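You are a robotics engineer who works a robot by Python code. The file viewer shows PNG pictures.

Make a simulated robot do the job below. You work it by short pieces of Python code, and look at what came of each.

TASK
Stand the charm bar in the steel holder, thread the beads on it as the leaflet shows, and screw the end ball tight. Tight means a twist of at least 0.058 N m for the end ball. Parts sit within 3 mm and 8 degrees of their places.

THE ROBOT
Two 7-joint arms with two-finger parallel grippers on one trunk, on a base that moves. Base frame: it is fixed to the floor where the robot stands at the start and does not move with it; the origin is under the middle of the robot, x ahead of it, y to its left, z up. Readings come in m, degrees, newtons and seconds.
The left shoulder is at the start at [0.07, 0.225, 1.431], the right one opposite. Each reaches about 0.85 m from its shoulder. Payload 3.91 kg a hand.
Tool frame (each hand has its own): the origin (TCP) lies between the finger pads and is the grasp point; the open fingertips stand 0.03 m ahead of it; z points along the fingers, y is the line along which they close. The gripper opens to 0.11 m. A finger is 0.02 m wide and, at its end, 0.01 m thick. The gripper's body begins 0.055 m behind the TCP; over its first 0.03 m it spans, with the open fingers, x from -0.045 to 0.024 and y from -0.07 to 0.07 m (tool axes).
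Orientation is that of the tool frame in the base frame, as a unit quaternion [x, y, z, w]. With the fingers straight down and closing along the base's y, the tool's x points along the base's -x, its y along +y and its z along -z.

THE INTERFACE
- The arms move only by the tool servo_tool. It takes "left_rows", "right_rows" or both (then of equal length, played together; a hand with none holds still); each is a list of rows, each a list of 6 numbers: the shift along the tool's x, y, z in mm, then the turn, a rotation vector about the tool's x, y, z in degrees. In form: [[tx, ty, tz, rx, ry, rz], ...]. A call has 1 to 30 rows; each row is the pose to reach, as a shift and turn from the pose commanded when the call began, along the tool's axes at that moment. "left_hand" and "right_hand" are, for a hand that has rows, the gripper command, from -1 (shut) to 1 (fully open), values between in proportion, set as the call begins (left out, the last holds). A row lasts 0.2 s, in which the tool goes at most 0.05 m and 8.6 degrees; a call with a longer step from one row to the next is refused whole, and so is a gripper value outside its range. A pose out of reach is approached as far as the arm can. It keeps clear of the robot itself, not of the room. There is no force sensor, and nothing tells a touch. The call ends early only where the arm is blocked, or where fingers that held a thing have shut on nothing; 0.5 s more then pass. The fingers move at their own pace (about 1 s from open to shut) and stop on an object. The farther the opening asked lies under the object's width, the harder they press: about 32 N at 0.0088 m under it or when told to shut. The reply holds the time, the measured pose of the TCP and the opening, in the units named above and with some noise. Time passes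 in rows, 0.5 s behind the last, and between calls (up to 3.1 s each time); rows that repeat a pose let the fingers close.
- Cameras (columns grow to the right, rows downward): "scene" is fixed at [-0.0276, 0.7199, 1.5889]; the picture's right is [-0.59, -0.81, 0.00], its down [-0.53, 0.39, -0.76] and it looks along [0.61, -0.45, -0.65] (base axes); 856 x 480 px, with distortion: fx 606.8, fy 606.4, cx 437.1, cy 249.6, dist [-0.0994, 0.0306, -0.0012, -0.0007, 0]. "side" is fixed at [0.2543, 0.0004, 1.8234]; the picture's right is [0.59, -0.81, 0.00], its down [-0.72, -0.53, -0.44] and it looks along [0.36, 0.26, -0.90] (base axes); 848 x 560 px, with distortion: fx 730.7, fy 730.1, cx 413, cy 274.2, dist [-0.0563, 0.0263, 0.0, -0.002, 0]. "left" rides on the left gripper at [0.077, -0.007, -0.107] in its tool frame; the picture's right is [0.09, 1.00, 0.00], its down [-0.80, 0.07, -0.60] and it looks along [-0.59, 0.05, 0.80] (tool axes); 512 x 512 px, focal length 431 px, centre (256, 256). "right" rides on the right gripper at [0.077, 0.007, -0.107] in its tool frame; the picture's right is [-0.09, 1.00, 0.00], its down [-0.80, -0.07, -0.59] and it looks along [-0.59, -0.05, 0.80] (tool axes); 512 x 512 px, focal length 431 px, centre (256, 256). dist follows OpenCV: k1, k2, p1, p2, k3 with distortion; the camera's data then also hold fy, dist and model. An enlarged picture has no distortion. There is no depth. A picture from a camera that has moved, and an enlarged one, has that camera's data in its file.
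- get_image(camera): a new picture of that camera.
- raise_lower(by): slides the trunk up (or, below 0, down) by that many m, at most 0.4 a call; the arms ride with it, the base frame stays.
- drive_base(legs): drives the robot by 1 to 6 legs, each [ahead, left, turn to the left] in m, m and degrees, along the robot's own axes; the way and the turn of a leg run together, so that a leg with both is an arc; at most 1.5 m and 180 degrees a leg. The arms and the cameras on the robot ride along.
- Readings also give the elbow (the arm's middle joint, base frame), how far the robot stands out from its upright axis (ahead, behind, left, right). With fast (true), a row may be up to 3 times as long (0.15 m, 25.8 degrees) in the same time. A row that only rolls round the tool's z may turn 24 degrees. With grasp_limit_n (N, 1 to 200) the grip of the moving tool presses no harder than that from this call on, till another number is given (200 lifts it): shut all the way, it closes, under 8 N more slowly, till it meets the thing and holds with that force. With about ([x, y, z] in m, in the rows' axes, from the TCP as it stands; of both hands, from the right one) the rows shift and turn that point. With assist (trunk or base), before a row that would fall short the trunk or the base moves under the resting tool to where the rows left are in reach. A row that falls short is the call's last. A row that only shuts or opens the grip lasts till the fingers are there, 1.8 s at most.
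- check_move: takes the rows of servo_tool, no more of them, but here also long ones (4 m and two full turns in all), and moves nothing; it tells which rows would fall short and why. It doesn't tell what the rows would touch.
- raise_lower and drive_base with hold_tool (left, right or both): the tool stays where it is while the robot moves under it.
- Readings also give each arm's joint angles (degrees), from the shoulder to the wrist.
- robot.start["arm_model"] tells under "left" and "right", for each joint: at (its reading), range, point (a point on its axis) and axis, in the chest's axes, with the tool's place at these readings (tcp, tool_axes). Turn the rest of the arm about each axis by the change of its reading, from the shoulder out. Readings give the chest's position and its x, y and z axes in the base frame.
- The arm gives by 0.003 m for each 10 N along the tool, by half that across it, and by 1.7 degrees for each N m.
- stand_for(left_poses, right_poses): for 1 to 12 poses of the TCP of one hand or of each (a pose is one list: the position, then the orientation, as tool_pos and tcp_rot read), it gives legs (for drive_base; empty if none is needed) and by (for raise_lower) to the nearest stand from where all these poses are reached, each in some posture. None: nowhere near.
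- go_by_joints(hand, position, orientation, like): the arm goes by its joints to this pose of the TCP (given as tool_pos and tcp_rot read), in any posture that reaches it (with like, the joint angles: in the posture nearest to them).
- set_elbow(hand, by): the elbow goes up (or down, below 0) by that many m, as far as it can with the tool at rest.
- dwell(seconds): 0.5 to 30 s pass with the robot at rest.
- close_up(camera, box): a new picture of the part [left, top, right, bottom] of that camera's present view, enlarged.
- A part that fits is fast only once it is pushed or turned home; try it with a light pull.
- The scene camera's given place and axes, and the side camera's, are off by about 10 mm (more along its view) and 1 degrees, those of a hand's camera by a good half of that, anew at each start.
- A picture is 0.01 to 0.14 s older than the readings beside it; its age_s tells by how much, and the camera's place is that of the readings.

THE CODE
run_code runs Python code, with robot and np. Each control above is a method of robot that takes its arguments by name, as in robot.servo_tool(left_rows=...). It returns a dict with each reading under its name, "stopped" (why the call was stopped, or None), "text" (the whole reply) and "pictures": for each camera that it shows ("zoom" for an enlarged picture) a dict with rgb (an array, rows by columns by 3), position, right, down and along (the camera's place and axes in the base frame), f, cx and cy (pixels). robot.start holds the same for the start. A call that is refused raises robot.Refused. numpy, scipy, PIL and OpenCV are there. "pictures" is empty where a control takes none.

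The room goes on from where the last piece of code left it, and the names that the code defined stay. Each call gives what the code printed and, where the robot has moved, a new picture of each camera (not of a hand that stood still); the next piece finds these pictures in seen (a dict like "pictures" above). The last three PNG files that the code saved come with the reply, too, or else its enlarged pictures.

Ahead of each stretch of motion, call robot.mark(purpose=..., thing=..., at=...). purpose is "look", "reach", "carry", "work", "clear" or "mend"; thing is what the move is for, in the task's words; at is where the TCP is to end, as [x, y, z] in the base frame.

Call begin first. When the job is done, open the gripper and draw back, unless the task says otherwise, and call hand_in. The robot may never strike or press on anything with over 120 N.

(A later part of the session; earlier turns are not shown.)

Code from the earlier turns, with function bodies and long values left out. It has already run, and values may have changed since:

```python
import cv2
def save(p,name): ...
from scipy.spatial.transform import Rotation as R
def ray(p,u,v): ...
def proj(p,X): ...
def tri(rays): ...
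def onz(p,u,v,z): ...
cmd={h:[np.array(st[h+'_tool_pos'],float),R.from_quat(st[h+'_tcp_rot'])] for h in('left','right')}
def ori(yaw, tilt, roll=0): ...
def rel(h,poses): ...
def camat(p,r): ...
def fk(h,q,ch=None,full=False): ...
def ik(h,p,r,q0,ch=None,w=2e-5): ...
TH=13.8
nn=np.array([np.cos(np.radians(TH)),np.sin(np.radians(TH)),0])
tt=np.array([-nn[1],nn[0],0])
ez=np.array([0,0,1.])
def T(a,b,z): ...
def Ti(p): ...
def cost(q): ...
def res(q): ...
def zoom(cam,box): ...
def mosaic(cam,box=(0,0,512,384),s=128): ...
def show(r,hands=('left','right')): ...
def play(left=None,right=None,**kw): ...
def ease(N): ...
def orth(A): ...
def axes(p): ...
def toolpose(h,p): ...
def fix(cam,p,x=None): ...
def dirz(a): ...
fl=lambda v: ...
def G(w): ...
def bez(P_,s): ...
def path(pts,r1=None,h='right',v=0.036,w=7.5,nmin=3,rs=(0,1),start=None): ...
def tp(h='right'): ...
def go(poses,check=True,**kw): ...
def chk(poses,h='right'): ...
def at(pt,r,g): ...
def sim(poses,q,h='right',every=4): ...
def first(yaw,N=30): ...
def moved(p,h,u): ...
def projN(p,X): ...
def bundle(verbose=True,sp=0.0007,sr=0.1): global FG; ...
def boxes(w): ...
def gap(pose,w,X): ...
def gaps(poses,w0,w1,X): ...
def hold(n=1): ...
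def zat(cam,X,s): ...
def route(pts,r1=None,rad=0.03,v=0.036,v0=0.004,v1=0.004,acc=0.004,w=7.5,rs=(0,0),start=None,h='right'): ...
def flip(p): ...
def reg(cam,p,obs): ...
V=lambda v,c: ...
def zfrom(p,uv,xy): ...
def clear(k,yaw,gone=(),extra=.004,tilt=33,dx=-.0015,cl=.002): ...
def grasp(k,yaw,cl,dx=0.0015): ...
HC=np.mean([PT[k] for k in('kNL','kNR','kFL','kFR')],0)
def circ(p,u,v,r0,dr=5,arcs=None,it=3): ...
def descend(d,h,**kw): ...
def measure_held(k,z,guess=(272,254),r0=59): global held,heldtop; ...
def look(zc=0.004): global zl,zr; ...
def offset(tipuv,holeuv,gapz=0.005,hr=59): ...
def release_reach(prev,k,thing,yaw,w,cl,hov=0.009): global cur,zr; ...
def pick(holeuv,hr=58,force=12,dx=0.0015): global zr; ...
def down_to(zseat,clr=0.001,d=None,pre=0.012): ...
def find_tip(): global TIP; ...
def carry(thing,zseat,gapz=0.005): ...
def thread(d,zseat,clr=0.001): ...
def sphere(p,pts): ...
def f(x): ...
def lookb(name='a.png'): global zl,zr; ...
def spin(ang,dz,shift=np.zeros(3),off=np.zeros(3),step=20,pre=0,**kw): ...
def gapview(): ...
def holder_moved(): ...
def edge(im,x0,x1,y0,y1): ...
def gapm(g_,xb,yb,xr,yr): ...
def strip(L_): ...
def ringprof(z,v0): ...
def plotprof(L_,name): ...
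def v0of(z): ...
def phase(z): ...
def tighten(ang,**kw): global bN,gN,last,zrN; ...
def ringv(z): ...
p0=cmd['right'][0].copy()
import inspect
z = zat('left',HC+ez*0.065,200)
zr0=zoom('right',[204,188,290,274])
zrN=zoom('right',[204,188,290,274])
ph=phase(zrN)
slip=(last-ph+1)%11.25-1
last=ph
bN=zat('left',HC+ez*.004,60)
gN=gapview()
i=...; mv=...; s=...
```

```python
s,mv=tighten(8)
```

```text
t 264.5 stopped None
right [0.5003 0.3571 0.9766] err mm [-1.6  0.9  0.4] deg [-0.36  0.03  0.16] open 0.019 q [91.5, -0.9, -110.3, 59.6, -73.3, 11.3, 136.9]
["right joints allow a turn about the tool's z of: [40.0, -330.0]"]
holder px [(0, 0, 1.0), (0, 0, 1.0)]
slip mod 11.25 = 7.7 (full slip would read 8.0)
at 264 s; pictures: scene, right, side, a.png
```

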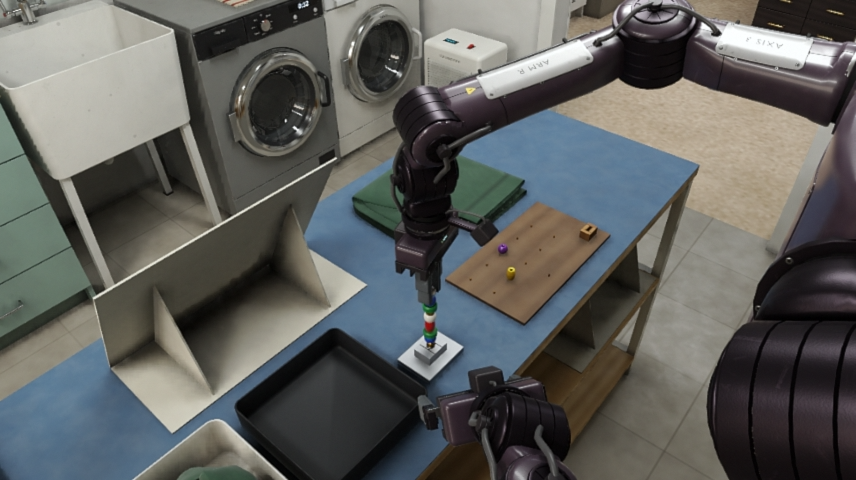

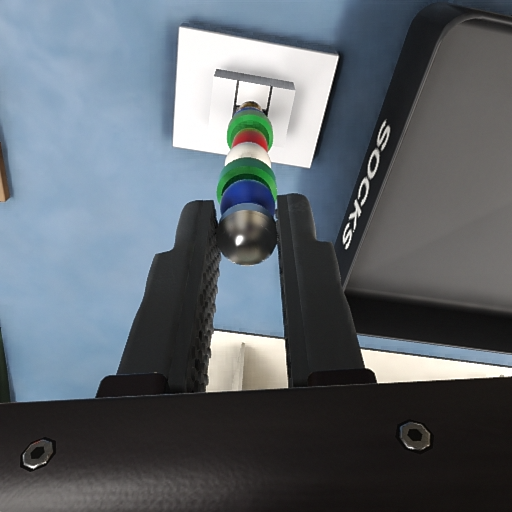

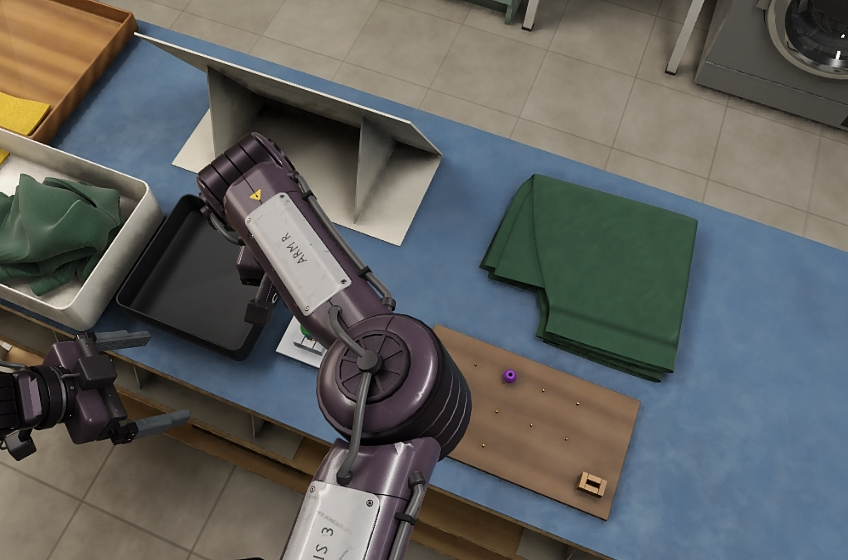

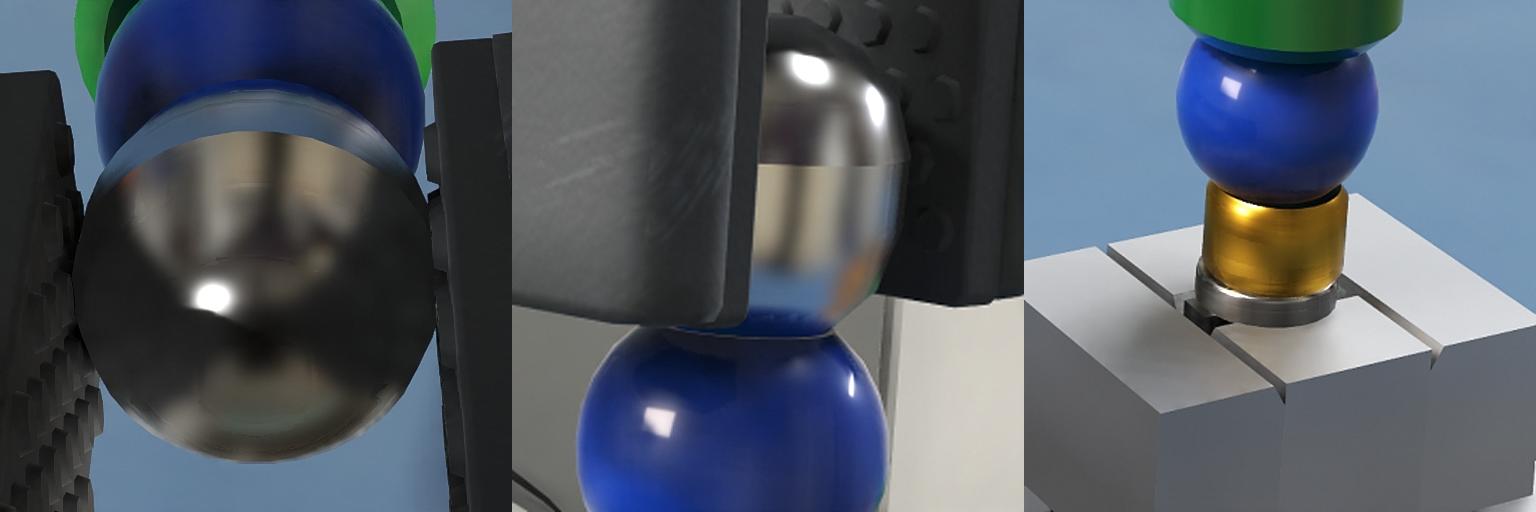

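```python
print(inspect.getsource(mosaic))
mA=mosaic('right',(0,0,512,384)); mA2=mosaic('right',(0,0,512,384))
lA=zat('left',HC+ez*0.065,200)
pend=T(*Ti(cmd['right'][0])[:2],1.08)
print(Ti(cmd['right'][0]),nn,tt)
pend=cmd['right'][0]+ez*0.10+R.from_euler('z',TH,degrees=True).apply([-0.12,-0.20,0])
print(pend)
robot.mark(purpose='clear',thing='end ball',at=fl(pend))
r=go(hold(),check=False,right_hand=G(0.045))
mB=mosaic('right',(0,0,512,384))
save(flip(gapview()),'a.png'); save(flip(zat('left',HC+ez*.004,60)),'b.png')
print(type(mA), mA.keys() if isinstance(mA,dict) else np.shape(mA))
```

```text
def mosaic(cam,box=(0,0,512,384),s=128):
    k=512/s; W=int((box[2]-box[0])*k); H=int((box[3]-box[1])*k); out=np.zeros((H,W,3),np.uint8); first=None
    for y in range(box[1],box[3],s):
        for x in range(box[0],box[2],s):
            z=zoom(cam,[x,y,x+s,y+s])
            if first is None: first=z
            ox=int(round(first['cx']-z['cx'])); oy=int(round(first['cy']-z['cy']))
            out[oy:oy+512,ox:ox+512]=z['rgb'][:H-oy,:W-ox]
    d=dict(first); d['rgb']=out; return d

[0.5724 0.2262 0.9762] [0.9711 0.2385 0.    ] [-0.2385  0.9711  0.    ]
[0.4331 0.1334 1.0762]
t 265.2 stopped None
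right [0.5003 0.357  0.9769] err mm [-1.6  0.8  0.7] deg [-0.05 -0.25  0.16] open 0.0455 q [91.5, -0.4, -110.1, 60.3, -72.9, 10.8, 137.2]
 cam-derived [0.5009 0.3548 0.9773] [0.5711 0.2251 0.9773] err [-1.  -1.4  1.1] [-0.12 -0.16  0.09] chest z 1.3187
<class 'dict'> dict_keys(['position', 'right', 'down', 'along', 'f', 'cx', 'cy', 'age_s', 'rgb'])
at 265 s; pictures: scene, right, side, a.png, b.png
```

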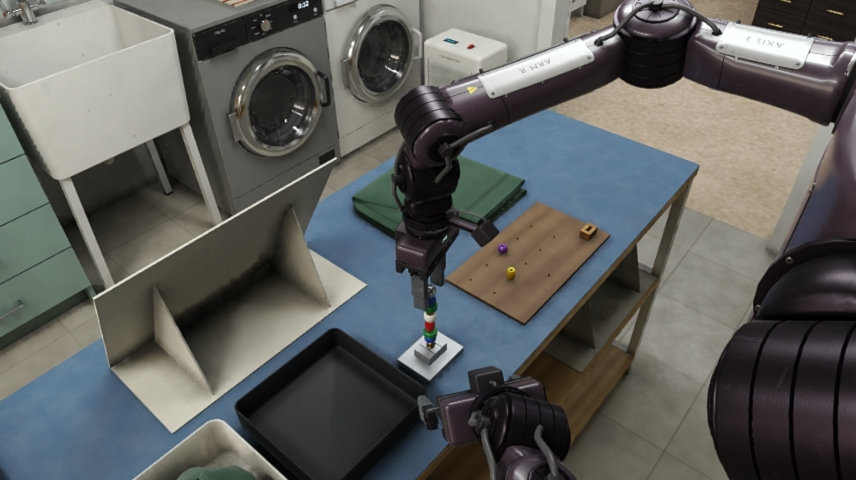

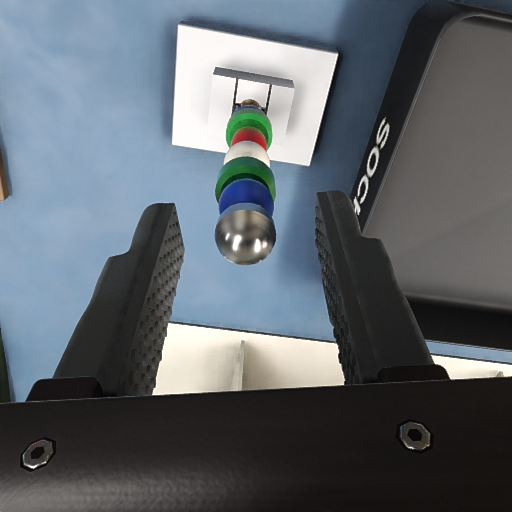

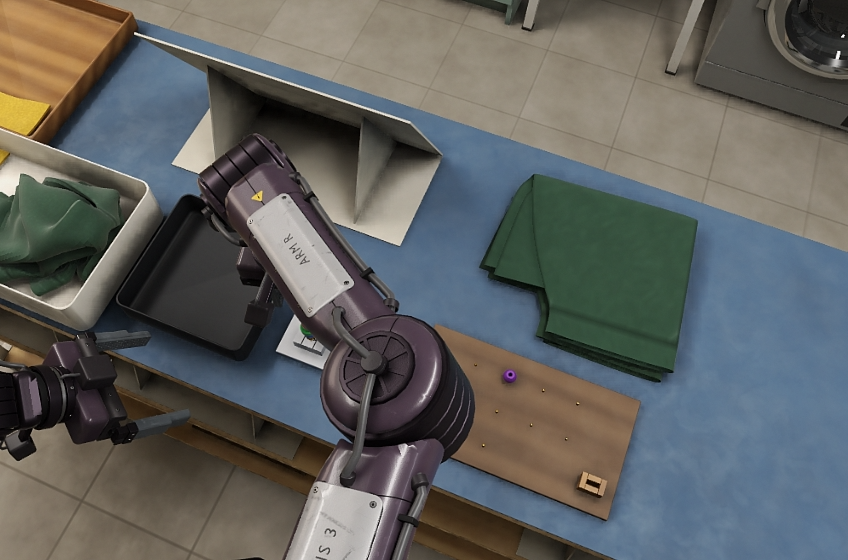

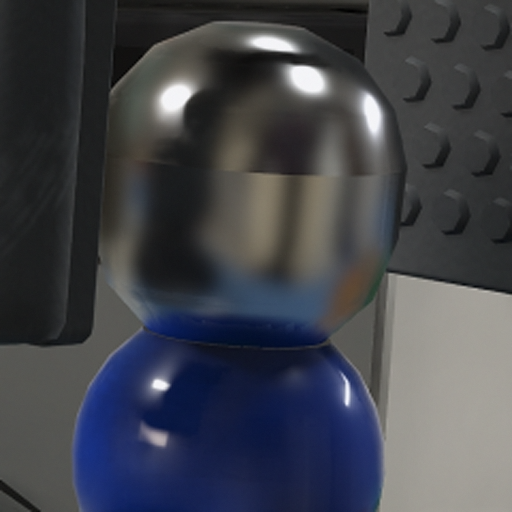

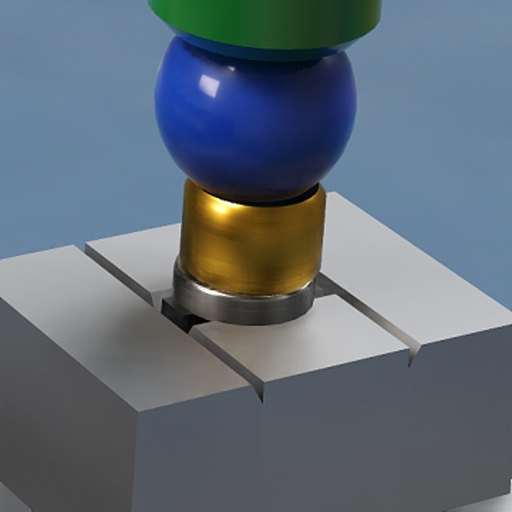

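```python
from scipy.optimize import least_squares
def relrot(A,B):
    ga=cv2.cvtColor(A['rgb'],cv2.COLOR_RGB2GRAY); gb=cv2.cvtColor(B['rgb'],cv2.COLOR_RGB2GRAY)
    def hp(g):
        g=g.astype(np.float32); l=np.log(g+15); return cv2.GaussianBlur(l,(0,0),1.5)-cv2.GaussianBlur(l,(0,0),8)
    ha,hb=hp(ga),hp(gb)
    mask=np.full(ga.shape,255,np.uint8); mask[170*4:,20*4:440*4]=0; mask[90*4:,205*4:290*4]=0; mask[360*4:]=0
    mask[:50]=0; mask[:,:50]=0; mask[:,-50:]=0
    pts=cv2.goodFeaturesToTrack(ha,80,0.02,25,mask=mask,blockSize=9).reshape(-1,2).astype(int)
    P=[];Q=[]
    for u,v in pts:
        t=ha[v-20:v+21,u-20:u+21]; w=hb[v-45:v+46,u-45:u+46]
        mm=cv2.matchTemplate(w,t,cv2.TM_CCOEFF_NORMED); _,sc,_,(x,y)=cv2.minMaxLoc(mm)
        if sc<0.9 or min(x,y)<1 or max(x,y)>49: continue
        n=mm[y-1:y+2,x-1:x+2]; g=np.array([n[1,2]-n[1,0],n[2,1]-n[0,1]])/2
        Hh=np.array([[n[1,2]-2*n[1,1]+n[1,0],(n[2,2]+n[0,0]-n[0,2]-n[2,0])/4],[0,n[2,1]-2*n[1,1]+n[0,1]]]); Hh[1,0]=Hh[0,1]
        d=-np.linalg.solve(Hh,g); P.append((u,v)); Q.append((u+x-25+d[0],v+y-25+d[1]))
    P=np.array(P,float);Q=np.array(Q)
    Rc=np.array([A['right'],A['down'],A['along']]).T; c=np.array(A['position'])
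    D=(Rc@np.c_[(P[:,0]-A['cx'])/A['f'],(P[:,1]-A['cy'])/A['f'],np.ones(len(P))].T).T
    X=c+D*((0.822-c[2])/D[:,2])[:,None]; tcp=cmd['right'][0]
    def res(x):
        rr=R.from_rotvec(x[:3],degrees=True); c2=tcp+rr.apply(c-tcp)+x[3:]/1000; R2=rr.as_matrix()@Rc
        Y=(X-c2)@R2; return np.r_[(np.c_[A['cx']+A['f']*Y[:,0]/Y[:,2],A['cy']+A['f']*Y[:,1]/Y[:,2]]-Q).ravel(),x[3:]*0.1]
    s=least_squares(res,np.zeros(6),loss='soft_l1',f_scale=0.3); C=np.linalg.inv(s.jac.T@s.jac)*np.mean(s.fun**2)
    print(len(P),'rot',s.x[:3].round(3),'t',s.x[3:].round(2),'sd',np.sqrt(np.diag(C)).round(3),'rms',np.sqrt(np.mean(s.fun**2)).round(2)); return P,Q
relrot(mA,mA2); P,Q=relrot(mA,mB)
im=mA['rgb'].copy()
for p,q in zip(P,Q): cv2.line(im,tuple(p.astype(int)),tuple((p+(q-p)*5).astype(int)),(255,0,0),3)
save(cv2.resize(im,(1024,768)),'a.png')
```

```text
19 rot [-0.036 -0.023 -0.01 ] t [-0.05  0.07 -0.  ] sd [0.018 0.026 0.005 0.067 0.048 0.024] rms 0.08
19 rot [ 0.409 -0.397 -0.024] t [-0.23 -0.29  0.13] sd [0.168 0.236 0.044 0.62  0.449 0.225] rms 0.58
at 265 s; pictures: a.png
```

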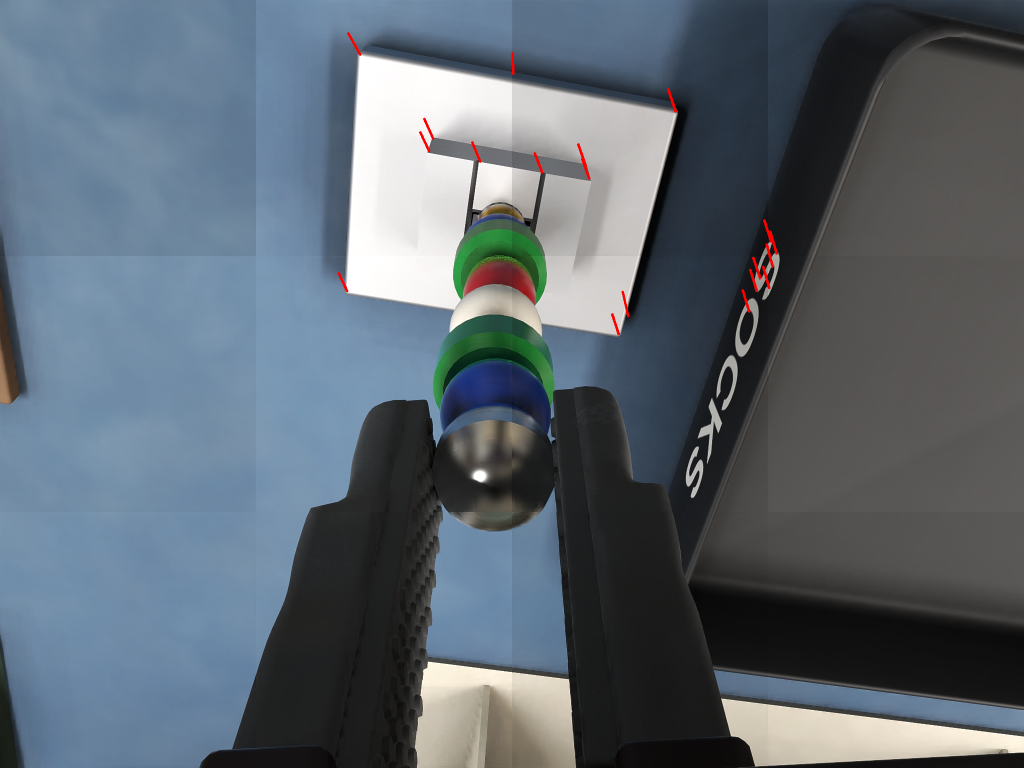

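```python
robot.mark(purpose='clear',thing='end ball',at=fl(pend))
pp=route([cmd['right'][0]+ez*0.085,pend],rad=0.04,v0=0.008,acc=0.006)
print(len(pp))
r=go(pp,right_hand=1.0,grasp_limit_n=200)
holder_moved()
save(np.hstack([flip(zat('left',HC+ez*0.07,220)),flip(zat('left',HC+ez*.004,60))]),'a.png')
save(zat('scene',HC+ez*0.06,130),'b.png')
save(zat('side',HC+ez*0.06,130),'c.png')
```

```text
13
t 268.3 stopped None
right [0.4334 0.1315 1.0763] err mm [ 0.3 -1.9  0.1] deg [-0.08 -0.14  0.16] open 0.11 q [115.8, 44.9, -116.7, 116.8, -74.8, 12.2, 144.3]
 cam-derived [0.4331 0.1319 1.0777] [0.452  0.0247 1.0777] err [-0.  -1.5  1.5] [-0.12 -0.22  0.18] chest z 1.319
holder px [(0, 0, 1.0), (0, 0, 1.0)]
at 268 s; pictures: scene, right, side, a.png, b.png, c.png
```

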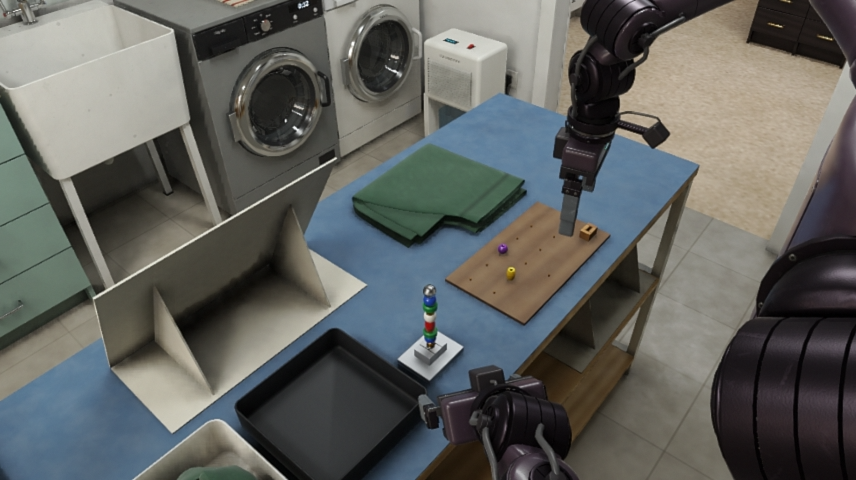

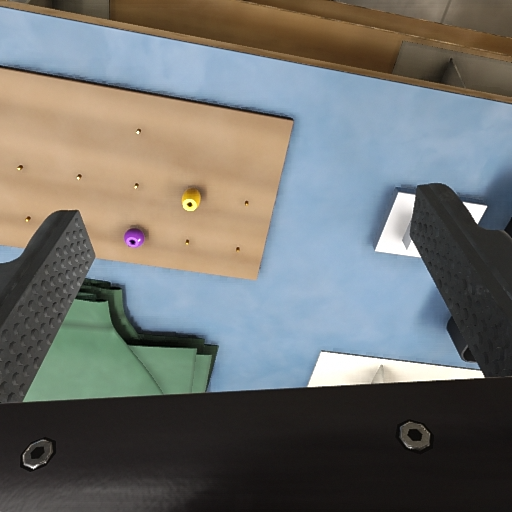

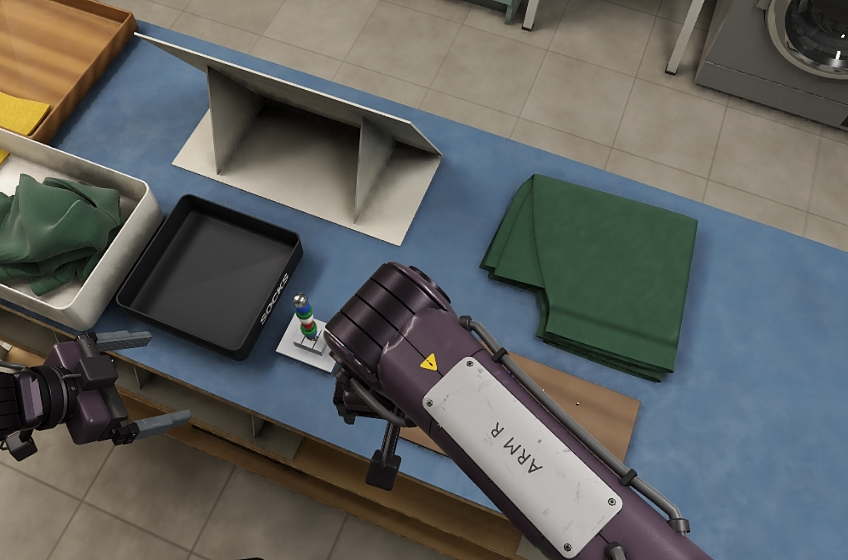

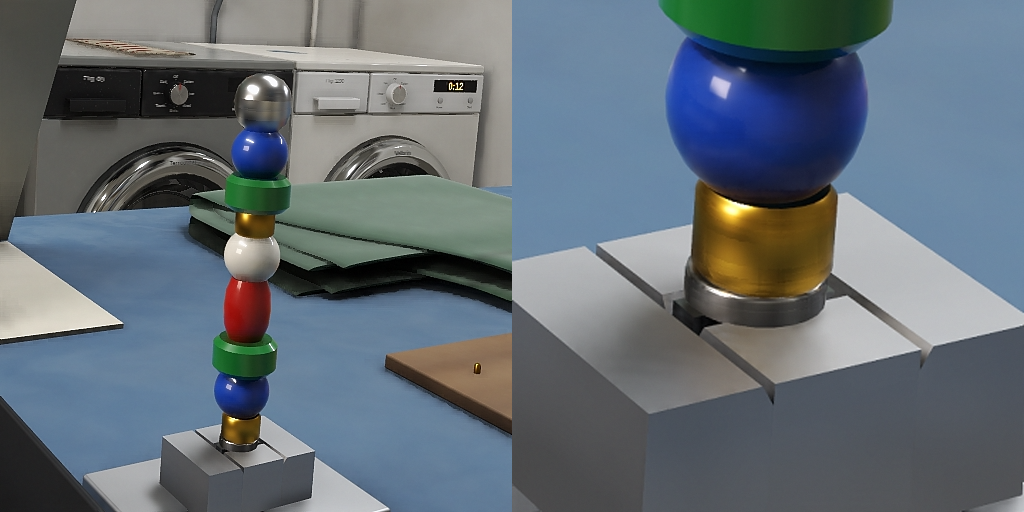

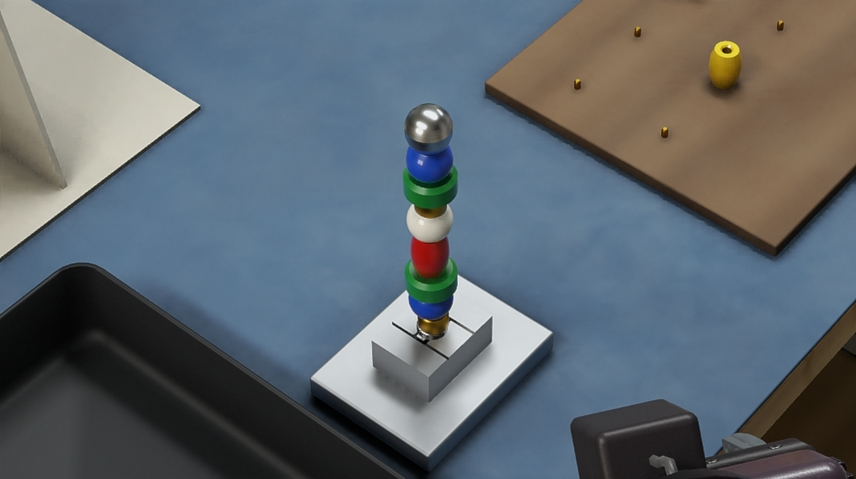

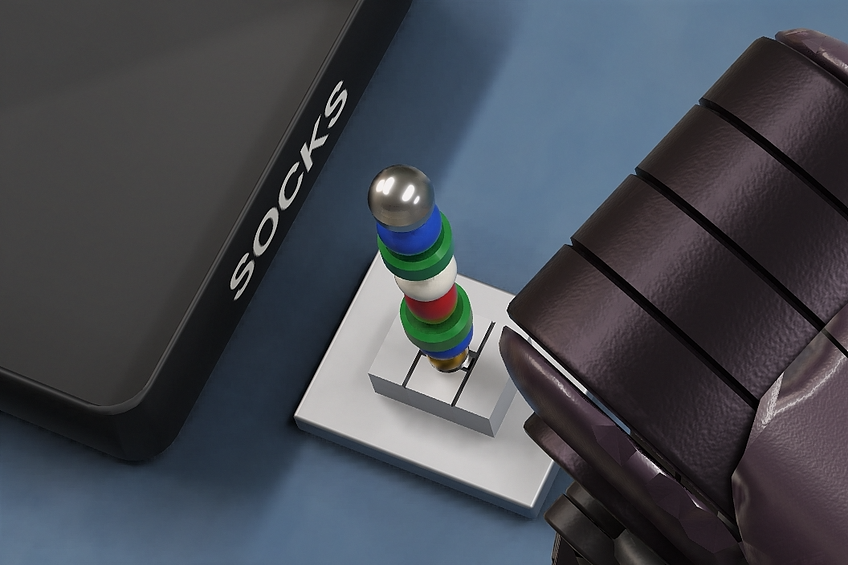

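Request:
hand_in()

```text
Handed in.
```

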